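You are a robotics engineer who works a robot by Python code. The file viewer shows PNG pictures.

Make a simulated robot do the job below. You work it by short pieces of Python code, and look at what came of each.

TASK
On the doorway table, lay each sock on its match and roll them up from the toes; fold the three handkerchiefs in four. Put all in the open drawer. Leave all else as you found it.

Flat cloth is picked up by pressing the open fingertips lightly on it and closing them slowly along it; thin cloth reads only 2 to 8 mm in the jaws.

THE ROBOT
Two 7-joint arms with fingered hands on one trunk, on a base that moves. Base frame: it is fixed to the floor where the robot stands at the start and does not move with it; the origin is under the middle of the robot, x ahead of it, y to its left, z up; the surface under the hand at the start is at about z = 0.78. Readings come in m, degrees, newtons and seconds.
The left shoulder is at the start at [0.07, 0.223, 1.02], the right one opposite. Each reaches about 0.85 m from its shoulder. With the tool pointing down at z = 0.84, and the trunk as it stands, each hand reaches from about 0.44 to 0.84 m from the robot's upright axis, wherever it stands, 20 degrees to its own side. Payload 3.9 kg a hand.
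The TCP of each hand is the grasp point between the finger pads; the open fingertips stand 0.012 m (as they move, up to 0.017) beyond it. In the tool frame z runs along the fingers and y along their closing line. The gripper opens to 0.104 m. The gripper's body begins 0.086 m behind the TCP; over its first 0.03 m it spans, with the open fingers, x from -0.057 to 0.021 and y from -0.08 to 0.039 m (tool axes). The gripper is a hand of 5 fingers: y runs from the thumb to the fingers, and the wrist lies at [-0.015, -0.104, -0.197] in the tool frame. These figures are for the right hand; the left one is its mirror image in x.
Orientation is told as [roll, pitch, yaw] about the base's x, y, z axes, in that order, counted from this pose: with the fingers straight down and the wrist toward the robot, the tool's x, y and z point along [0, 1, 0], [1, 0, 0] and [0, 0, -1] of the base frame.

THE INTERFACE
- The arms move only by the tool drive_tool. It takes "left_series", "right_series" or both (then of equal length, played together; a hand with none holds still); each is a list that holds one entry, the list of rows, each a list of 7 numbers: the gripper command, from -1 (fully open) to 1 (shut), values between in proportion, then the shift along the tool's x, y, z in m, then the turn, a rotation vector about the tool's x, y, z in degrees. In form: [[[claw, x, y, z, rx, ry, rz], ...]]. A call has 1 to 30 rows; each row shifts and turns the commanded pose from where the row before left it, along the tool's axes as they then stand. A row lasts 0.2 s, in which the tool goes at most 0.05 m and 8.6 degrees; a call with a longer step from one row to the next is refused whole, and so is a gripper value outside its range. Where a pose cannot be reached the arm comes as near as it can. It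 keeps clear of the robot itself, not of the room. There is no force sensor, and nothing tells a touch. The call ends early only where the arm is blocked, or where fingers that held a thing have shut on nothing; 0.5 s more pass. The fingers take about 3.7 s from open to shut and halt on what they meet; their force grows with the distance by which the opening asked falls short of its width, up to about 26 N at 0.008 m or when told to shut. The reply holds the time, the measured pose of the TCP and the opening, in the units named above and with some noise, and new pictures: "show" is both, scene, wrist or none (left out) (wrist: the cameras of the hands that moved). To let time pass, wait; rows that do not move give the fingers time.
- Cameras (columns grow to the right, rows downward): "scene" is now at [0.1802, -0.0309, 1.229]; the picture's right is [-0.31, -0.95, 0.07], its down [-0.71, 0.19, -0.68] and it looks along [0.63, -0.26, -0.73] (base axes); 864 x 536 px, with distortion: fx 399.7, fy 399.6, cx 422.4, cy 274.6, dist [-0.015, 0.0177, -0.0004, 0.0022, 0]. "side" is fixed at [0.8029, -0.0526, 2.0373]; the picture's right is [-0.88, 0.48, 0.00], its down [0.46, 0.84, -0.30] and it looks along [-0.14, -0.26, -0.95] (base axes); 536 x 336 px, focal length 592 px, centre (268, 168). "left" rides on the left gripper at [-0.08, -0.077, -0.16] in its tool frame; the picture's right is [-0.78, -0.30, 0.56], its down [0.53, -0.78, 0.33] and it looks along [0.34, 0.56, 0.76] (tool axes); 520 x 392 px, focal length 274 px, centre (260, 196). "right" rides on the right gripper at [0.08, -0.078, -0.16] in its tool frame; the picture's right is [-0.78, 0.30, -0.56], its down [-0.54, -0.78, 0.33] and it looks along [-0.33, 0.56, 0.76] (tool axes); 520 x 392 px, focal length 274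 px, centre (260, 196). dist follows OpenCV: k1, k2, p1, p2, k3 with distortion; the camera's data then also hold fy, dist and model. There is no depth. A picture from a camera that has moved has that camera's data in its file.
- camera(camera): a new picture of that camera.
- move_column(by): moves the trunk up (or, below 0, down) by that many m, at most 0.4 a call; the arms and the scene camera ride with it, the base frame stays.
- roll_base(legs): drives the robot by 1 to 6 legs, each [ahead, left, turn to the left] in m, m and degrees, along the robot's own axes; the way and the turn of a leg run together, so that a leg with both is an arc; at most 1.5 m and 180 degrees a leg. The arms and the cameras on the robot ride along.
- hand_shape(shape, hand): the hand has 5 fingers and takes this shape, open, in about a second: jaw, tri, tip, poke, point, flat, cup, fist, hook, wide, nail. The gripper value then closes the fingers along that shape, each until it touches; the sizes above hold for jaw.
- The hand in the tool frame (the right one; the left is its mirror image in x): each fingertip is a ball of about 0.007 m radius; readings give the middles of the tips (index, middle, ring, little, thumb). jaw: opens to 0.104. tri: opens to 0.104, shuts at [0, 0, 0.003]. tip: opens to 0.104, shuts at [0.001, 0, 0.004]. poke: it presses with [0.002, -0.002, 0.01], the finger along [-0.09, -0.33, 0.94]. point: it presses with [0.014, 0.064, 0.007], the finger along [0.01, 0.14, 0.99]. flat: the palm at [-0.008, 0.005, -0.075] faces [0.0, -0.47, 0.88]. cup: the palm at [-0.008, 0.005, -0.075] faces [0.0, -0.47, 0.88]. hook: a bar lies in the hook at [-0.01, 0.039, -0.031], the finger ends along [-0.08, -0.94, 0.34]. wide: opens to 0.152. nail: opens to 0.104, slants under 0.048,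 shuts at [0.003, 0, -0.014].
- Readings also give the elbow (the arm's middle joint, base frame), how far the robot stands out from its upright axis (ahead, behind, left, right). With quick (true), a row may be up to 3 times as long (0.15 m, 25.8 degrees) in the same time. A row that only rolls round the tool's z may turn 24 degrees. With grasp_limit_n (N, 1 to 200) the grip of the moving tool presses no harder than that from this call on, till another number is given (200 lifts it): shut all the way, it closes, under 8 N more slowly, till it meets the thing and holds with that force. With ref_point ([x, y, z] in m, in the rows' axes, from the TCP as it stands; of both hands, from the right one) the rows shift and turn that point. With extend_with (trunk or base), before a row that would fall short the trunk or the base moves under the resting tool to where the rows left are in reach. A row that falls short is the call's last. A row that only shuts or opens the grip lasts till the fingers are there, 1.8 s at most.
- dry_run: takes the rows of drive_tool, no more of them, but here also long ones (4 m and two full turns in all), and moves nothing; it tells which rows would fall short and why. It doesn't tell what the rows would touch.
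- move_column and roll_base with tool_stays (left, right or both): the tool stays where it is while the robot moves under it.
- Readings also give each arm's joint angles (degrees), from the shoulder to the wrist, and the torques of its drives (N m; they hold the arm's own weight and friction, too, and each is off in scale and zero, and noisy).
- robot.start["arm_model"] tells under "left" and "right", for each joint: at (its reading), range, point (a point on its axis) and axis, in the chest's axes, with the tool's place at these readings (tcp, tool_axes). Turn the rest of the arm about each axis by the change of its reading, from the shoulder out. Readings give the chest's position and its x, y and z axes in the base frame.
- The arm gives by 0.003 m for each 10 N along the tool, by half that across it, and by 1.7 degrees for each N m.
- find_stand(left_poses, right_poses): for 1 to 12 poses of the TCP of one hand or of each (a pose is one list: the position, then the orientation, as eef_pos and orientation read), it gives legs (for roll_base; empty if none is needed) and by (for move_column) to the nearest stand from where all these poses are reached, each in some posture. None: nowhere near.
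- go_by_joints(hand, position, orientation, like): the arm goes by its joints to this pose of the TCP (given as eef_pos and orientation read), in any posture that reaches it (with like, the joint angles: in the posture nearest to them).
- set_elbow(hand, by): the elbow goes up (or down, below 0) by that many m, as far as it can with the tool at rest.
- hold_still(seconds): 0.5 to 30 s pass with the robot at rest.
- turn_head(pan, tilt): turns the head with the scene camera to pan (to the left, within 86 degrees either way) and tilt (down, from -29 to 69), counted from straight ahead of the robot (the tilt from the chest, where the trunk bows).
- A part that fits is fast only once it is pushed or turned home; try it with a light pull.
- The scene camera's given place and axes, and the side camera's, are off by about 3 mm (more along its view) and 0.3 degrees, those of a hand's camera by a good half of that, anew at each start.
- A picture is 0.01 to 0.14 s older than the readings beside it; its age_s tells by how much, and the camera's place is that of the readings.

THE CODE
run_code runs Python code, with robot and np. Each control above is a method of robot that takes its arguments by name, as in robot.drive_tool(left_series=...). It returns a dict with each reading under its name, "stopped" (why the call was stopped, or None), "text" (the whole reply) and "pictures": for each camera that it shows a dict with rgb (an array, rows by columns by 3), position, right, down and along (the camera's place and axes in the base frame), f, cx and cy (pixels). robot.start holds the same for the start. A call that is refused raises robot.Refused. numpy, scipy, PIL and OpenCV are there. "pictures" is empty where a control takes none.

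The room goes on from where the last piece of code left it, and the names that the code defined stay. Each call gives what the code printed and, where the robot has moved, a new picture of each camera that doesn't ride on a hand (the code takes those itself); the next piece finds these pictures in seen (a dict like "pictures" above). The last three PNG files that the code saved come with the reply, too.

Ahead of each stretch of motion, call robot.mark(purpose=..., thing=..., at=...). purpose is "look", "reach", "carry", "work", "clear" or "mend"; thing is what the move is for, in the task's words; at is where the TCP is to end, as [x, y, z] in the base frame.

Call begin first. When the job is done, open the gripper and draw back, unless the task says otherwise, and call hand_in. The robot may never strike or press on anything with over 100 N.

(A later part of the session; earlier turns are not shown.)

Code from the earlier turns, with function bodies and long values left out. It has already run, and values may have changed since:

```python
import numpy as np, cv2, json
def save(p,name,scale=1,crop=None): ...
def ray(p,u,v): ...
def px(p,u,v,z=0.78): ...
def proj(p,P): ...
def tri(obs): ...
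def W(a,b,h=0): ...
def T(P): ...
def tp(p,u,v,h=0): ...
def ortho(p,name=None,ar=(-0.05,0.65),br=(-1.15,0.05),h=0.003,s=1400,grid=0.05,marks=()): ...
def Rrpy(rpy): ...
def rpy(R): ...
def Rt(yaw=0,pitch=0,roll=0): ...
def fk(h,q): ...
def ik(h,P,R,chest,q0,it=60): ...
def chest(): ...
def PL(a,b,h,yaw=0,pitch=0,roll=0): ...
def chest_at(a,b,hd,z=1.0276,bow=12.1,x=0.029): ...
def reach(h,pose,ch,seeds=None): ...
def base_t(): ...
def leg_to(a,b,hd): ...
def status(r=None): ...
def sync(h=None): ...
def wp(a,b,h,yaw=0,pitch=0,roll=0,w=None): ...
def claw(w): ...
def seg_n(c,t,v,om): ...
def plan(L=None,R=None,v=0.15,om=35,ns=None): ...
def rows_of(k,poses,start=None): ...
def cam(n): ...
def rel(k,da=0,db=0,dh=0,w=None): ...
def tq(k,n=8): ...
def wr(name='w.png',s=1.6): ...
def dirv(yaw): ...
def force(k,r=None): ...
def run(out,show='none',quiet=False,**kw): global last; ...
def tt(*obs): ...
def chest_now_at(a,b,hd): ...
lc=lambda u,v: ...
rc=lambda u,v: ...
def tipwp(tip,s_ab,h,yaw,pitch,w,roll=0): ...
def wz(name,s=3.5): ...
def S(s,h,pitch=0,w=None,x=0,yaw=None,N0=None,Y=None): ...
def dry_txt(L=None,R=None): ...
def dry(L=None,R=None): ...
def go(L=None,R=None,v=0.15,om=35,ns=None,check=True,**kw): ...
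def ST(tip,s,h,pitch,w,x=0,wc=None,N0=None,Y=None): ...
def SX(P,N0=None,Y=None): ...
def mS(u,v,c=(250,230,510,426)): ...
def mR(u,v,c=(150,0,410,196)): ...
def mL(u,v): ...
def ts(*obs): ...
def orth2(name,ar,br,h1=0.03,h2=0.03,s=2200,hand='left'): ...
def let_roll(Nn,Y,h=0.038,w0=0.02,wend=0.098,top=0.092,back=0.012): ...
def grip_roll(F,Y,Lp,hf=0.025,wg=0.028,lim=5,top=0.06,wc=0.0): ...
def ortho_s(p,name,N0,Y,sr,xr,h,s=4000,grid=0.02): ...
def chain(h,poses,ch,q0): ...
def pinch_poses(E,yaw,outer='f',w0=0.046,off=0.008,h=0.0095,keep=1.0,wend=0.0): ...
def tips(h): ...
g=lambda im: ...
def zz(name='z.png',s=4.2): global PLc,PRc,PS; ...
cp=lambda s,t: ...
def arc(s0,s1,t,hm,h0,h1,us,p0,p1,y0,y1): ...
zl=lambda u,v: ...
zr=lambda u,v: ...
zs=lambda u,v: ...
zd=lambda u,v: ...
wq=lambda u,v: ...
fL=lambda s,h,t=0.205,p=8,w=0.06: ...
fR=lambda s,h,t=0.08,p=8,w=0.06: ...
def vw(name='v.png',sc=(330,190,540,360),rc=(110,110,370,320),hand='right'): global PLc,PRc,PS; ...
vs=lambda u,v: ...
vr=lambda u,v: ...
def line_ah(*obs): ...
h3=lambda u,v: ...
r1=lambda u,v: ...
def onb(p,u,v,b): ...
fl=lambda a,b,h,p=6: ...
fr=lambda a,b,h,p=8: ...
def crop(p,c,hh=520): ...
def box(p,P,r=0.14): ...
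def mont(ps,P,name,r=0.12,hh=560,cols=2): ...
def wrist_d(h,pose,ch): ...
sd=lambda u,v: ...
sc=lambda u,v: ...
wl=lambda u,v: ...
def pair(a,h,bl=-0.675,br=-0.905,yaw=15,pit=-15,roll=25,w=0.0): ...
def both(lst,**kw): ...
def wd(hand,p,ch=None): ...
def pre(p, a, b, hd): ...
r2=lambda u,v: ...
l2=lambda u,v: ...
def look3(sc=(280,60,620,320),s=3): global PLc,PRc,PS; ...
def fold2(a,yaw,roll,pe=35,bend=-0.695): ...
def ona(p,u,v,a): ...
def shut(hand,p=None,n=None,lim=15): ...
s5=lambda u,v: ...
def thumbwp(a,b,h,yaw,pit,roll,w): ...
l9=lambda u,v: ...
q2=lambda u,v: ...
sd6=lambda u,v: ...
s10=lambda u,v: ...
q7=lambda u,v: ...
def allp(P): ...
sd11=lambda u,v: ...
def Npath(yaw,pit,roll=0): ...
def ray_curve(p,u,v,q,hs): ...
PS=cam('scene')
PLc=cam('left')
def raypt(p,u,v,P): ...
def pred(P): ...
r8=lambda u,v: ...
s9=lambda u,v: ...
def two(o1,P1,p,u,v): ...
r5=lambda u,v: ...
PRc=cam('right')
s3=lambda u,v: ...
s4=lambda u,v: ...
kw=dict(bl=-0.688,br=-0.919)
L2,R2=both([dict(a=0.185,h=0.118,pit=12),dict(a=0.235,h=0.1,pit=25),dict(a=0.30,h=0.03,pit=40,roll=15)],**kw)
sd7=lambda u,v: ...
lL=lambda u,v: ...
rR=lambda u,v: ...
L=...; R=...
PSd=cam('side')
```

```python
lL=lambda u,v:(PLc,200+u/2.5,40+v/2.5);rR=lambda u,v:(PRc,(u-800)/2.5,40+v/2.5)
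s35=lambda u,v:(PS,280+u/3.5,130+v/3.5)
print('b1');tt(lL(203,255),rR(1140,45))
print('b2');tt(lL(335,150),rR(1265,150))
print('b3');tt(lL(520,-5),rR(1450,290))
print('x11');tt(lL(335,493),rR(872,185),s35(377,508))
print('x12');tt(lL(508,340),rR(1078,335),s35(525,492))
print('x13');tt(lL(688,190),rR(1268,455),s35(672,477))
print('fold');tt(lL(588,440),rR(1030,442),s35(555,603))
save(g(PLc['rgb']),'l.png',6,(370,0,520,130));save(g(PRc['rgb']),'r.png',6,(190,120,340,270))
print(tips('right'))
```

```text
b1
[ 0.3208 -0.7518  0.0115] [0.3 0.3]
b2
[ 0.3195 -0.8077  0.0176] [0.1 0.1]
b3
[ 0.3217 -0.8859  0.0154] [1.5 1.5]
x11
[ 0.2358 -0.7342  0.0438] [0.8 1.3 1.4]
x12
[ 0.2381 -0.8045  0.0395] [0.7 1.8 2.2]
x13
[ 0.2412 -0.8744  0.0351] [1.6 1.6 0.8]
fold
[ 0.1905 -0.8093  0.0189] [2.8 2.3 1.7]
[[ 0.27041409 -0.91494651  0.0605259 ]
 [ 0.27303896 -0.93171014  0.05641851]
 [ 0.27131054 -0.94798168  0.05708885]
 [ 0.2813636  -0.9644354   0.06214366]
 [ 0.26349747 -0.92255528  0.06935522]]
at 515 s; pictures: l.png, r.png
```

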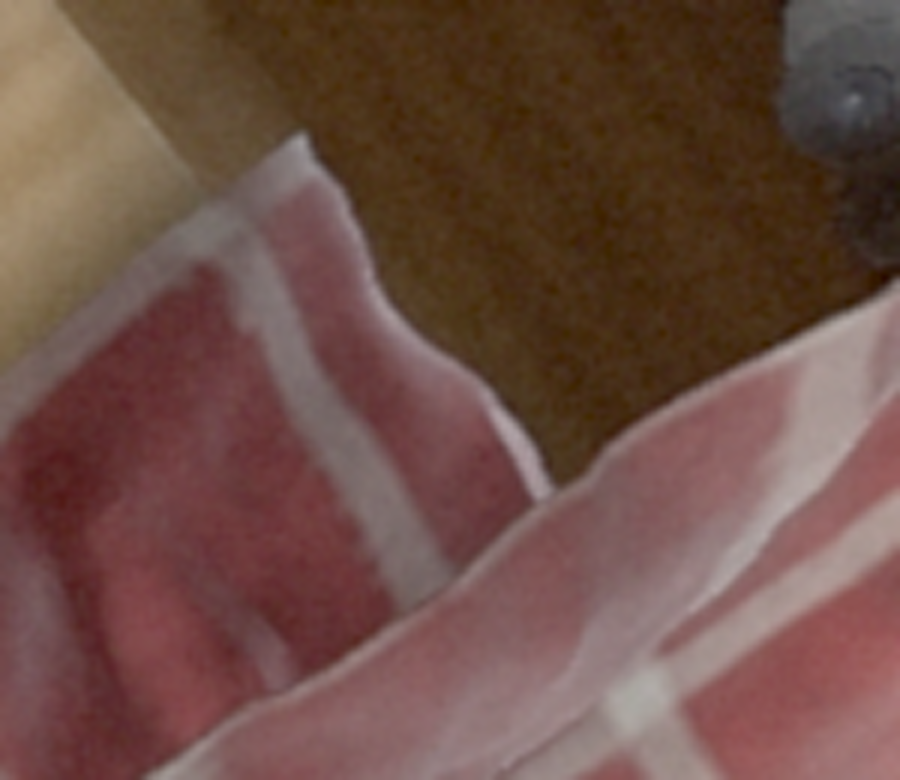

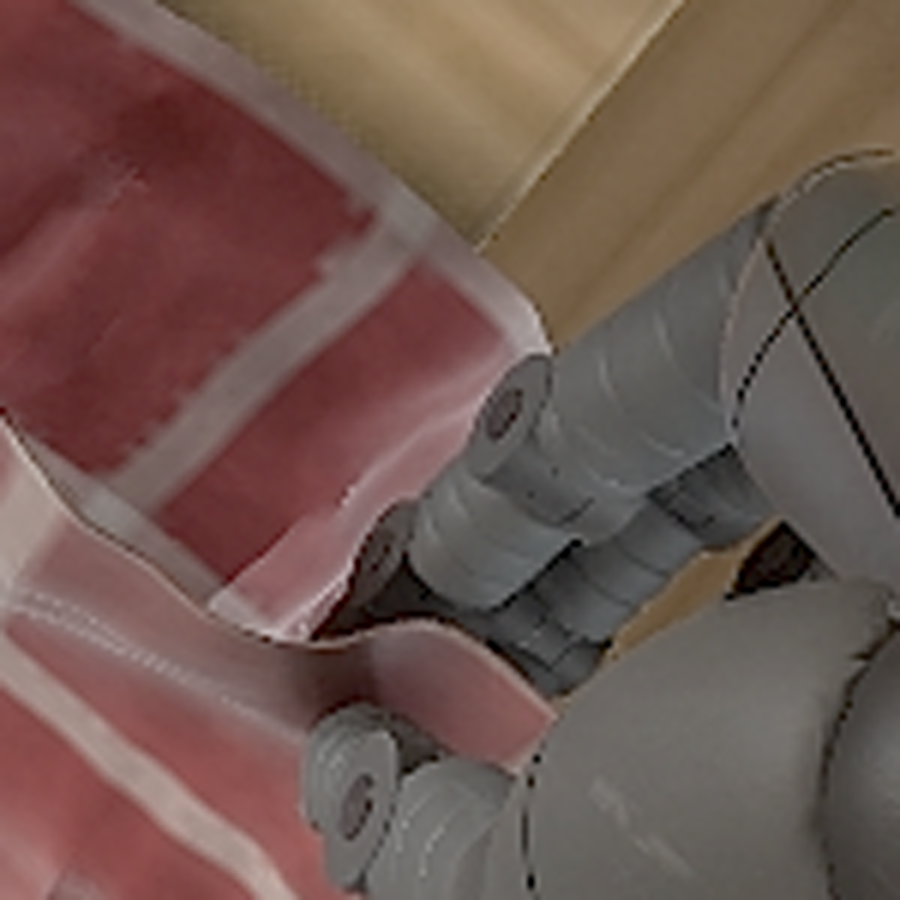

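```python
L,R=both([dict(a=0.287,h=0.048,pit=40,roll=16),dict(a=0.295,h=0.03,pit=42,roll=14)],bl=-0.703,br=-0.934)
print(dry_txt(L,R)[:100])
go(L=L,R=R,v=0.07,om=30)
PS=cam('scene');a1=g(PS['rgb'])[180:380,300:560]
robot.mark(purpose="clear",thing="red handkerchief",at=list(W(0.30,-0.60,0.09)))
go(L=[wp(0.295,-0.703,0.036,-15,42,-14,0.028)],R=[wp(0.295,-0.934,0.036,15,42,14,0.028)],v=0.05)
L=[wp(0.308,-0.655,0.038,-15,38,-14,0.035),wp(0.29,-0.59,0.095,-15,10,-8,0.05)]
R=[wp(0.312,-0.982,0.038,15,38,14,0.035),wp(0.29,-1.01,0.075,40,0,0,0.06)]
print(dry_txt(L,R)[:100])
go(L=L,R=R,v=0.11,om=40)
look3(sc=(280,130,600,400),s=3.5)
PSd=cam('side');save(g(PSd['rgb']),'sd.png',7,(150,0,290,100))
save(np.hstack([a1,g(PS['rgb'])[180:380,300:560]]),'s.png',3.2);save(g(PRc['rgb']),'r.png',2)
```

```text
every row is in reach
left fingertips at the last pose, as now bent (base frame): [[0.579, -0.718, 0
t 517.7 left abh [ 0.296  -0.7039  0.0303] err mm [ 1.  -0.9  0.3] deg 0.2 w 0.0012 tq [20.16, -0.43, 4.58, 4.99, 0.08, 0.03, -0.07]
t 517.7 right abh [ 0.2946 -0.9338  0.0297] err mm [-0.4  0.2 -0.3] deg 0.2 w 0.0056 tq [18.48, 0.9, 3.24, 3.57, 0.2, -0.03, 0.01]
t 519.2 left abh [ 0.2961 -0.7036  0.0355] err mm [ 1.1 -0.6 -0.5] deg 0.3 w 0.028 tq [20.6, -0.94, 4.64, 5.55, 0.17, 0.13, -0.02]
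t 519.2 right abh [ 0.2957 -0.934   0.0355] err mm [ 0.7  0.  -0.5] deg 0.1 w 0.0264 tq [18.2, 0.38, 3.05, 4.08, 0.31, -0.04, 0.06]
every row is in reach
left fingertips at the last pose, as now bent (base frame): [[0.621, -0.617, 0
t 521.8 left abh [ 0.2907 -0.5896  0.0948] err mm [ 0.7  0.4 -0.2] deg 0.3 w 0.0492 tq [16.94, 1.85, 7.24, 4.48, -0.19, 0.57, -0.03]
t 521.8 right abh [ 0.2896 -1.01    0.0747] err mm [-0.4  0.  -0.3] deg 0.1 w 0.0592 tq [13.97, 4.46, 6.34, 3.2, 0.53, 0.66, 0.02]
at 522 s; pictures: scene, side, sd.png, s.png, r.png
```

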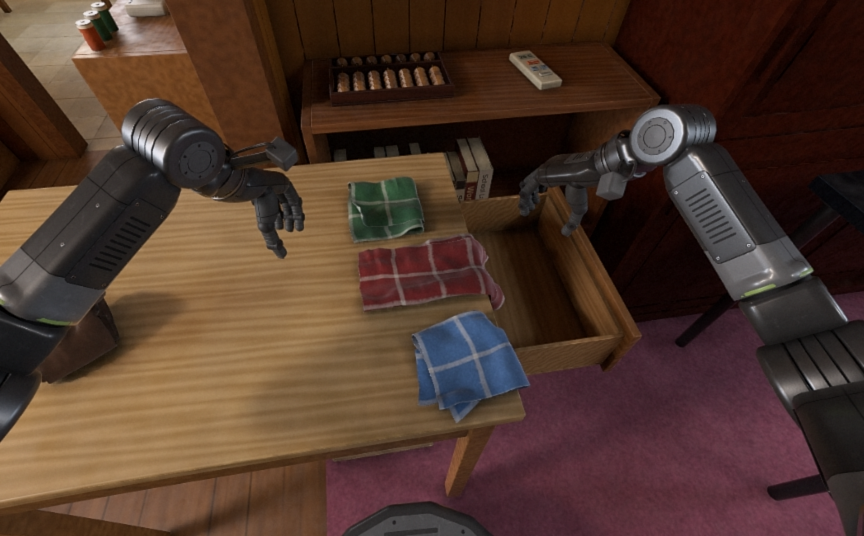

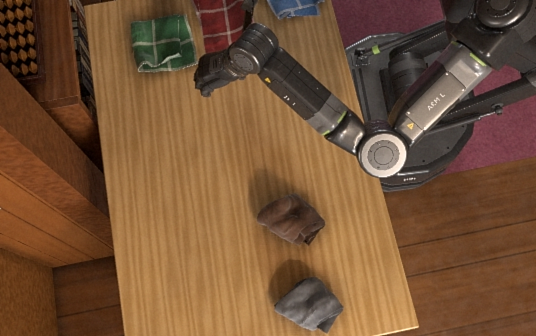

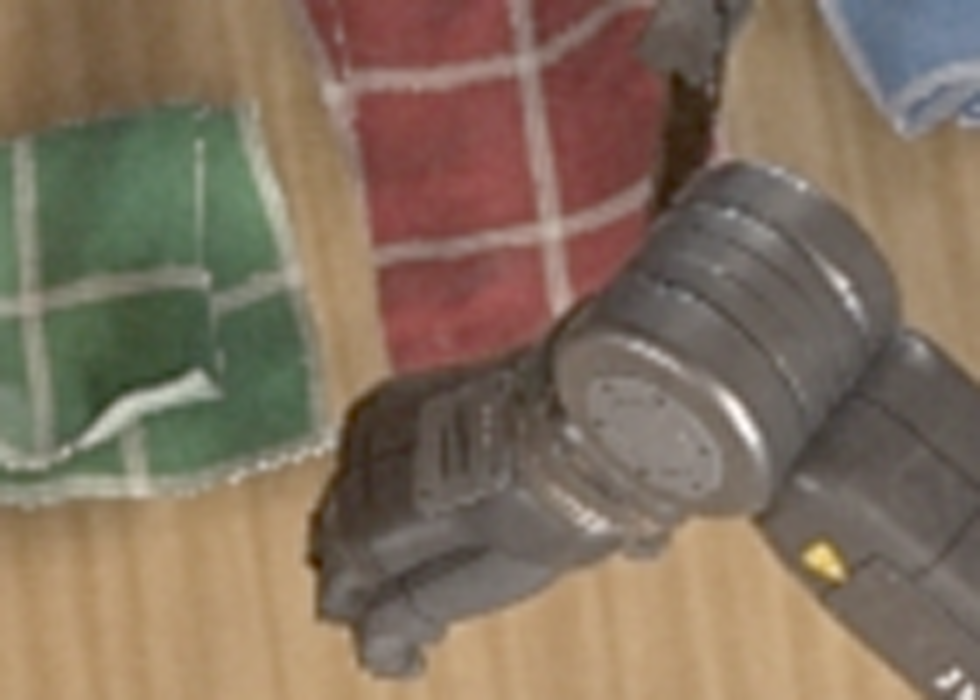

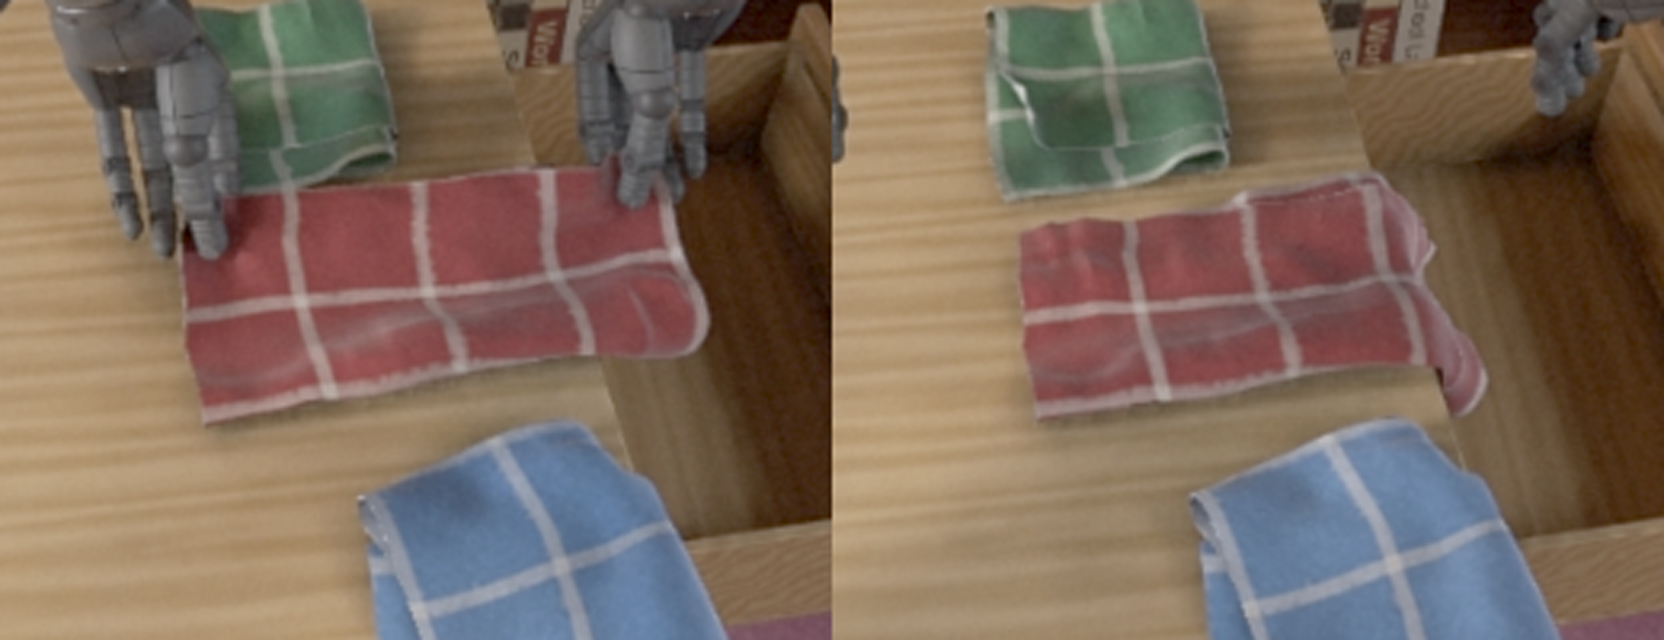

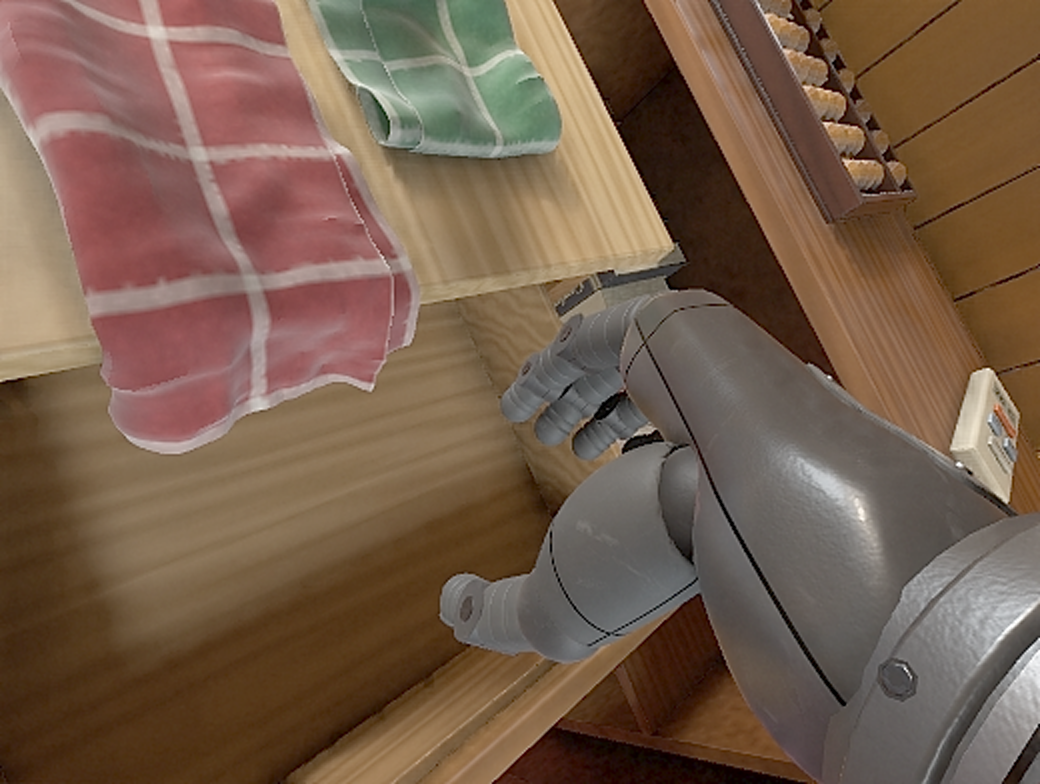

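```python
sc=lambda u,v:(PS,300+(u-832)/3.2,180+v/3.2)
print('l1 end');tt(sc(1425,290),r2(258,408))
print('K');tt(sc(1435,248),r2(374,388))
print('loop');tt(sc(1470,412),r2(150,448))
print('x13');tt(sc(1385,278),r2(252,283))
print('x12');tt(sc(1262,297),r2(200,155))
print('t3');tt(sc(1372,187),r2(388,268))
print('b3');tt(sc(1372,175),r2(408,262))
for n,(u,v) in dict(N=(1020,232),foldL=(1036,418),l1L=(1025,318)).items(): print(n,tp(*sc(u,v),0.006))
save(g(PS['rgb']),'s.png',9,(440,220,530,320))
print(base_t())
F=fold2(0.255,88,-5)
for yaw,roll in ((88,0),(85,-10),(85,-20)):
    print(yaw,roll,dry_txt(None,fold2(0.255,yaw,roll))[:200])
```

```text
l1 end
[ 0.2639 -0.9208 -0.0319] [12.7 12.7]
K
[ 0.3168 -0.9328 -0.0436] [0.9 0.9]
loop
[ 0.2105 -0.9273 -0.0629] [1.1 1.1]
x13
[ 0.2605 -0.8834  0.0045] [0.5 0.5]
x12
[ 2.619e-01 -8.152e-01 -4.000e-04] [0.4 0.4]
t3
[ 0.3211 -0.8892  0.0131] [0.4 0.4]
b3
[ 0.3288 -0.8901  0.0171] [2. 2.]
N [ 0.3242 -0.6877  0.006 ]
foldL [ 0.1993 -0.6877  0.006 ]
l1L [ 0.2632 -0.6865  0.006 ]
[-0.26405577 -0.7055585  -4.3       ]
88 0 every row is in reach
right fingertips at the last pose, as now bent (base frame): [[0.545, -0.661, 0.785], [0.561, -0.667, 0.785], [0.577, -0.669, 0.788], [0.595, -0.667, 0.797], [0.53, -0.721, 0.829
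85 -10 every row is in reach
right fingertips at the last pose, as now bent (base frame): [[0.547, -0.662, 0.785], [0.563, -0.667, 0.787], [0.579, -0.668, 0.792], [0.595, -0.665, 0.803], [0.529, -0.72, 0.829
85 -20 every row is in reach
right fingertips at the last pose, as now bent (base frame): [[0.548, -0.663, 0.784], [0.564, -0.666, 0.789], [0.579, -0.666, 0.796], [0.593, -0.66, 0.809], [0.53, -0.72, 0.829]]
at 522 s; pictures: scene, side, s.png
```

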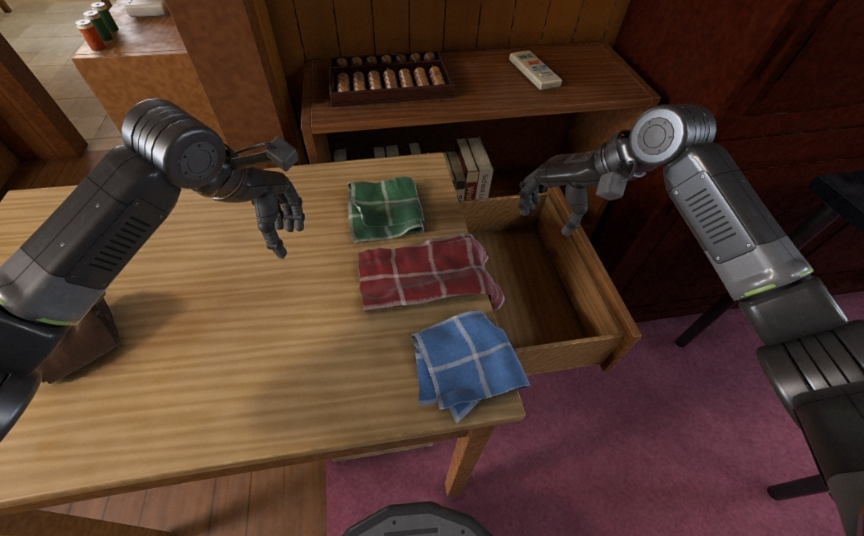

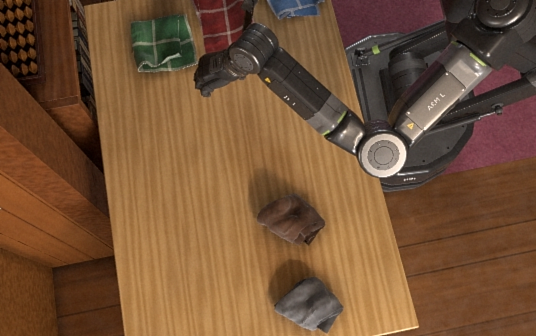

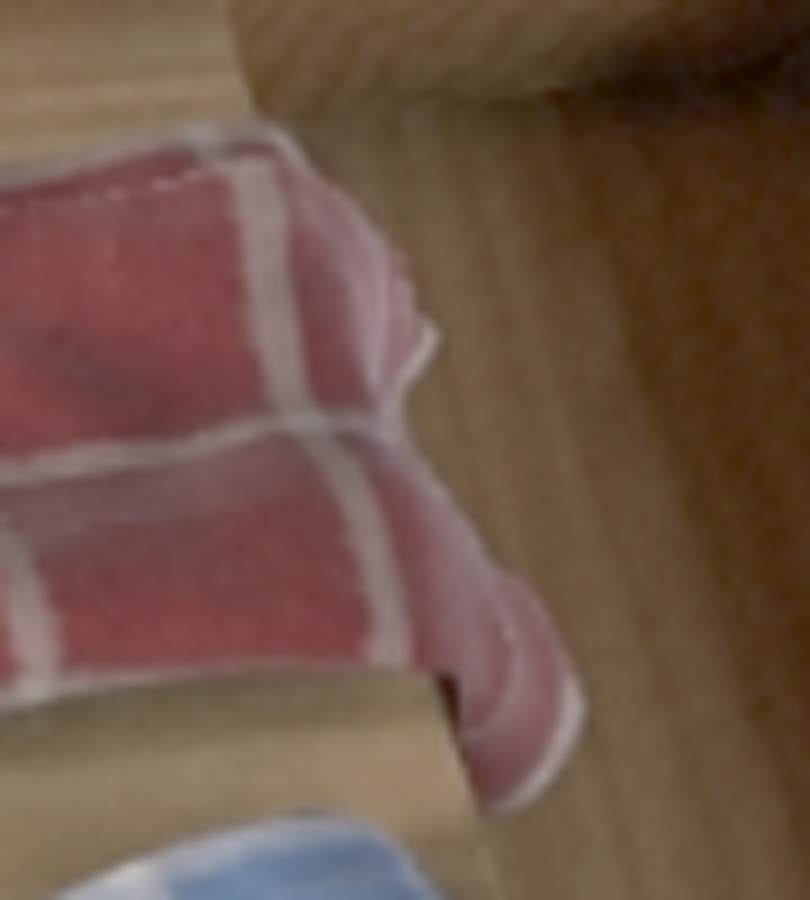

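```python
robot.mark(purpose="work",thing="red handkerchief, draw the strip back from the edge",at=list(W(0.262,-0.70,0.011)))
L=[wp(0.265,-0.70,0.06,-5,0,0,0.05),wp(0.262,-0.737,0.03,0,0,0,0.05),wp(0.262,-0.737,0.0105,0,0,0,0.05)]
Rp=wp(0.255,-0.975,0.008,85,-45,-12,0.07)
R=[wp(0.27,-1.0,0.05,65,-25,-6,0.065),wp(0.258,-0.985,0.02,82,-42,-11,0.07),Rp]
print(dry_txt(L,R)[:100])
go(L=L[:2],R=R[:2],v=0.13,om=45)
go(L=L[2:],R=R[2:],v=0.05)
go(L=[wp(0.262,-0.705,0.0105,0,0,0,0.05)],v=0.04)
look3(sc=(300,200,560,360),s=4)
save(g(PS['rgb']),'s.png',4,(300,200,560,360))
```

```text
every row is in reach
left fingertips at the last pose, as now bent (base frame): [[0.565, -0.747, 0
t 524.6 left abh [ 0.2628 -0.7376  0.0301] err mm [ 0.8 -0.6  0.1] deg 0.3 w 0.0496 tq [16.17, -1.3, 6.51, 5.32, -0.79, 0.43, -0.02]
t 524.6 right abh [ 0.2582 -0.9854  0.0198] err mm [ 0.2 -0.4 -0.2] deg 0.4 w 0.07 tq [13.1, 5.27, 3.9, 4.51, 1.31, -0.03, 0.07]
t 525.5 left abh [ 0.2635 -0.7373  0.0125] err mm [ 1.5 -0.3  2. ] deg 0.3 w 0.0496 tq [13.95, -1.54, 5.49, 4.47, -0.46, 0.39, -0.02]
t 525.5 right abh [ 0.2552 -0.975   0.0085] err mm [0.2 0.  0.5] deg 0.2 w 0.07 tq [13.27, 5.02, 3.62, 4.31, 1.3, -0.16, 0.08]
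t 526.7 left abh [ 0.2634 -0.7066  0.0129] err mm [ 1.4 -1.6  2.4] deg 0.5 w 0.0496 tq [13.52, 0.29, 5.67, 3.88, -0.39, -0.09, -0.11]
at 527 s; pictures: scene, side, l.png, r.png, s.png
```

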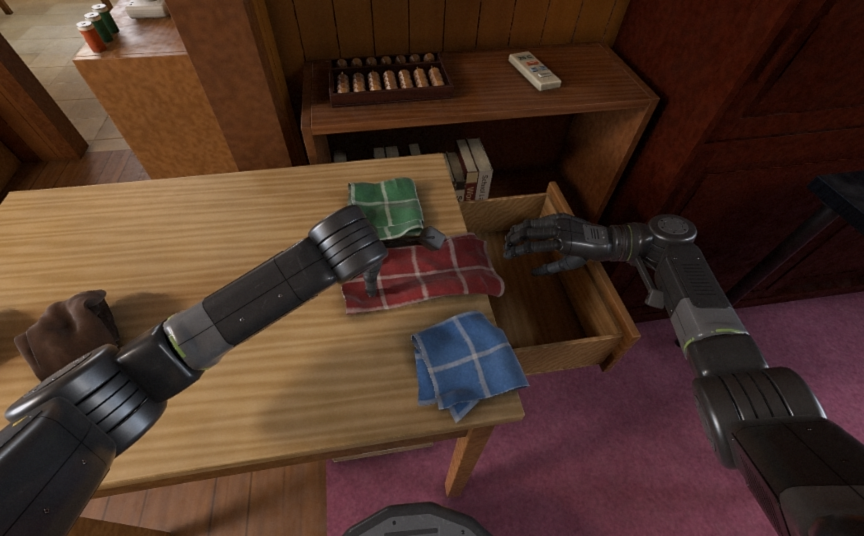

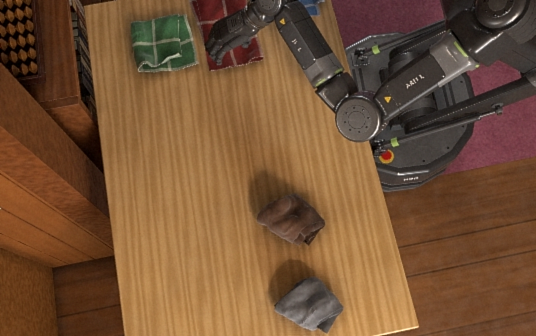

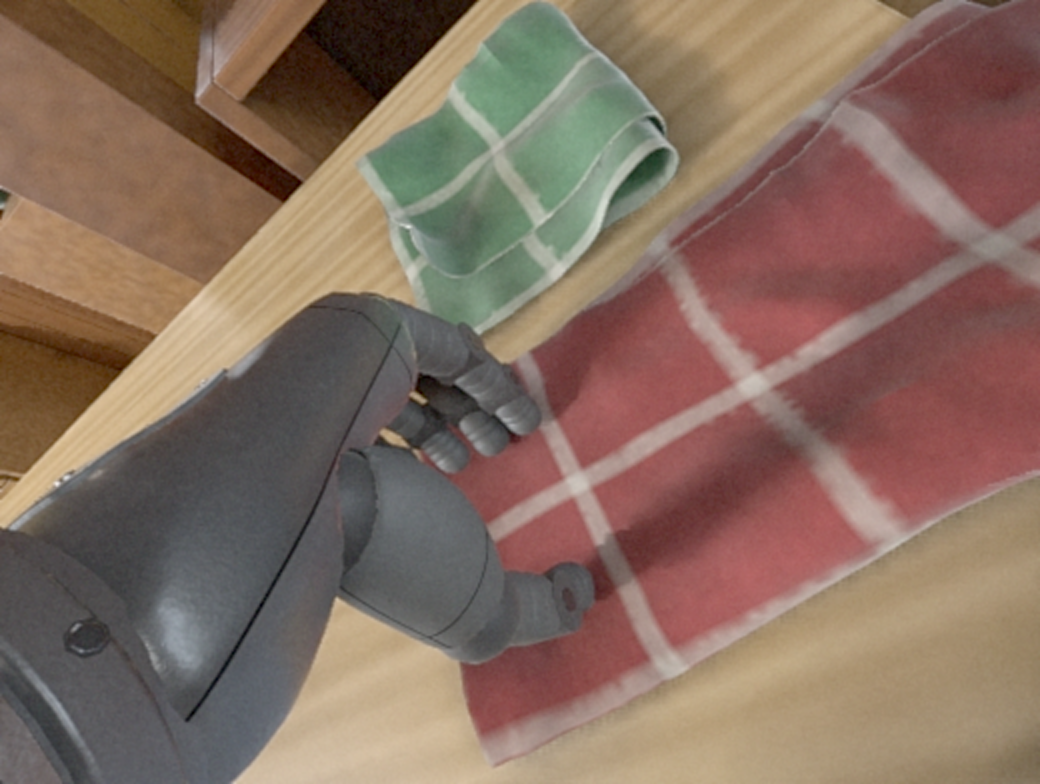

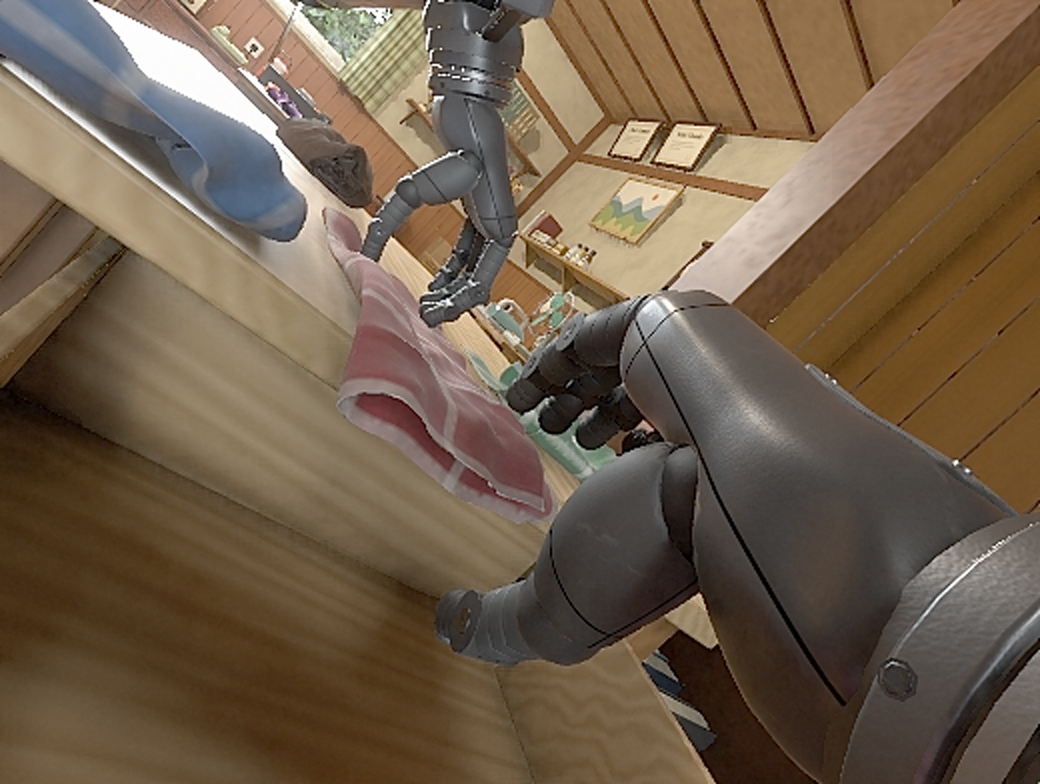

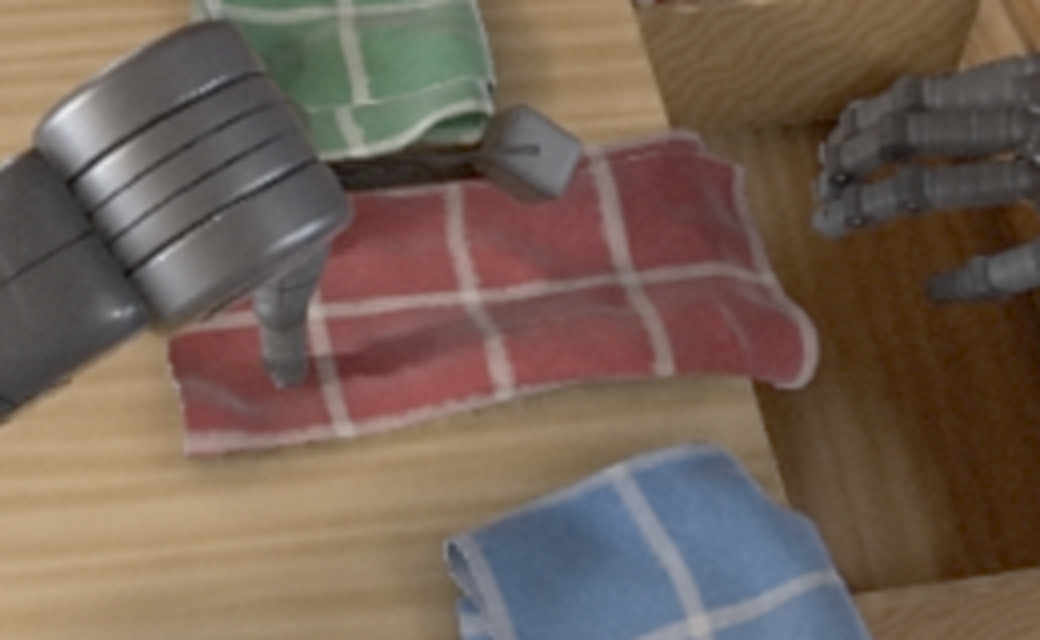

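```python
s4=lambda u,v:(PS,300+u/4,200+v/4)
print('l1 end');tt(s4(770,281),r2(459,458))
print('K');tt(s4(740,166),r2(543,510))
print('loop');tt(s4(800,387),r2(340,400))
print('x13');tt(s4(630,275),l2(990,245))
for a_ in (0.25,0.26,0.27): print(np.round(ona(PRc,448/2,487/2,a_),3))
print('left end');tt(s4(187,457),l2(493,765))
print(tips('right'))
```

```text
l1 end
[ 0.263  -0.9233 -0.0086] [3.5 3.5]
K
[ 0.3238 -0.924  -0.003 ] [0.1 0.1]
loop
[ 0.2076 -0.922  -0.0168] [1.2 1.2]
x13
[ 0.2579 -0.8554  0.0093] [0.5 0.5]
[ 0.25  -0.955 -0.009]
[ 0.26  -0.942 -0.014]
[ 0.27  -0.928 -0.019]
left end
[ 0.1933 -0.6617  0.0113] [0.6 0.6]
[[ 0.25345135 -0.94152534  0.03383919]
 [ 0.27004231 -0.94595416  0.03669325]
 [ 0.28517613 -0.95102292  0.04327923]
 [ 0.29545632 -0.96347472  0.05296894]
 [ 0.25301043 -1.00284048 -0.02453314]]
at 527 s; pictures: none, as the robot has not moved
```

```python
a=0.261;Y=86;Ro=-12
robot.mark(purpose="reach",thing="red handkerchief, right end",at=list(W(a,-0.902,0.018)))
go(R=[wp(a-0.002,-0.93,-0.008,Y,-45,Ro,0.07),wp(a,-0.8775,-0.007,Y,-45,Ro,0.07)],v=0.08)
print(np.round(tips('right')[[0,4]],4))
p1=cam('right')
go(R=[wp(a,-0.8875,0.006,Y,-45,Ro,0.04),wp(a,-0.897,0.013,Y,-45,Ro,0.016)],ns=[6,5])
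print(np.round(tips('right')[[0,4]],4))
shut('right',wp(a,-0.901,0.018,Y,-45,Ro,0.0),n=4)
status()
p2=cam('right')
save(np.hstack([g(p1['rgb'])[100:330,130:380],g(p2['rgb'])[100:330,130:380]]),'r.png',3)
PS=cam('scene');save(g(PS['rgb']),'s.png',5,(400,200,600,340))
```

```text
t 528.7 right abh [ 0.2615 -0.8772 -0.0072] err mm [ 0.5  0.3 -0.2] deg 0.1 w 0.07 tq [12.7, 3.08, 3.35, 4.94, 1.33, 0.0, 0.02]
[[ 0.2591 -0.8436  0.0186]
 [ 0.2597 -0.9049 -0.0398]]
t 531.4 right abh [ 0.2607 -0.8967  0.0129] err mm [-0.3  0.3 -0.1] deg 0.1 w 0.0184 tq [13.41, 3.72, 3.45, 4.88, 1.34, 0.04, 0.06]
[[ 0.2565 -0.8828  0.0193]
 [ 0.2591 -0.9065 -0.    ]]
t 532.8 right abh [ 0.2617 -0.9008  0.018 ] err mm [0.7 0.2 0. ] deg 0.1 w 0.0072 tq [13.2, 4.29, 3.71, 4.9, 1.3, 0.08, 0.11]
t 532.8 stopped None
left abh [ 0.2638 -0.7059  0.0128] rpy [ 0.2 -0.2 -0.1] w 0.0504 q [53.2, 17.8, -62.1, 96.8, 17.4, -88.9, 64.0] tq [13.05, 0.16, 5.39, 4.54, -0.44, 0.2, -0.01]
right abh [ 0.2617 -0.9008  0.018 ] rpy [-11.9 -45.1  85.9] w 0.0072 q [37.1, 23.9, -13.9, 58.9, 110.3, -81.8, -98.4] tq [13.2, 4.29, 3.71, 4.9, 1.3, 0.08, 0.11]
at 533 s; pictures: scene, side, r.png, s.png
```

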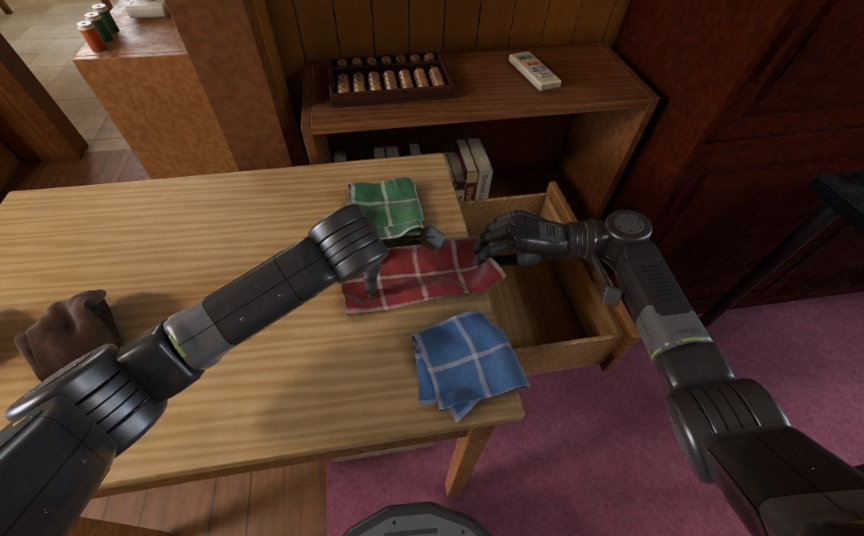

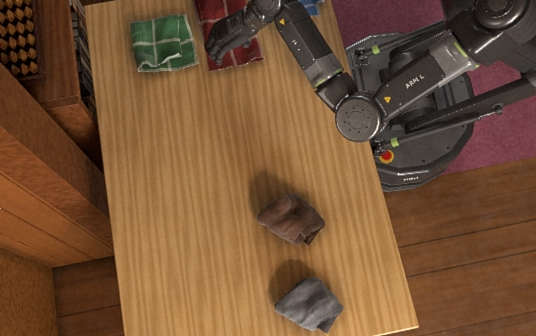

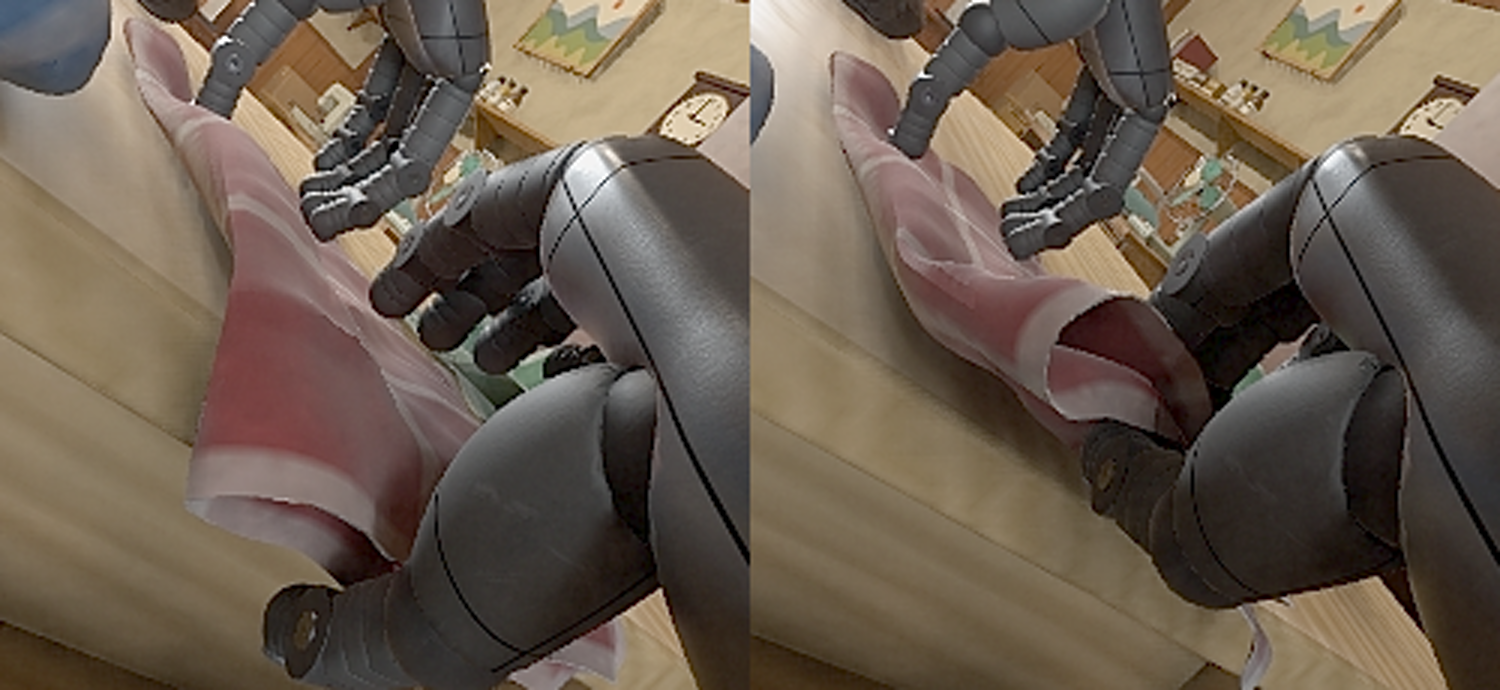

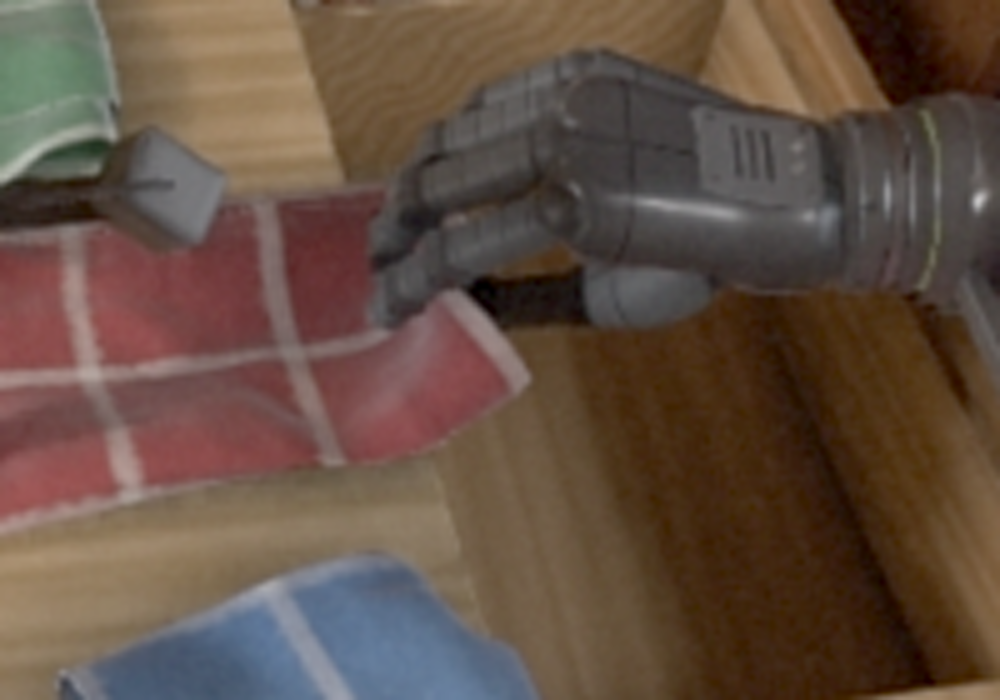

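```python
robot.mark(purpose="work",thing="red handkerchief, second fold",at=list(W(a,-0.688,0.031)))
L=[wp(0.262,-0.695,0.05,0,0,0,0.055),wp(0.24,-0.53,0.115,0,-5,0,0.07),wp(0.225,-0.42,0.14,0,-5,0,0.08)]
R=[wp(a,-0.895,0.04,Y,-42,Ro,0.0),wp(a,-0.86,0.088,Y,-25,Ro,0.0),wp(a,-0.80,0.113,Y,-2,Ro,0.0)]
print(dry_txt(L,R)[:100])
go(L=L,R=R,v=0.16,om=35)
look3(sc=(300,150,560,360),s=4)
save(g(PS['rgb']),'s.png',4,(300,150,560,360))
```

```text
every row is in reach
left fingertips at the last pose, as now bent (base frame): [[0.625, -0.434, 0
t 536.6 left abh [ 0.2252 -0.4193  0.1406] err mm [0.2 0.7 0.6] deg 0.2 w 0.0788 tq [9.9, 8.0, 7.79, 2.74, -0.72, 0.64, 0.0]
t 536.6 right abh [ 0.2608 -0.7993  0.1129] err mm [-0.2  0.7 -0.1] deg 0.1 w 0.0032 tq [14.86, 0.95, 6.03, 3.64, 0.52, 0.73, 0.08]
at 537 s; pictures: scene, side, l.png, r.png, s.png
```

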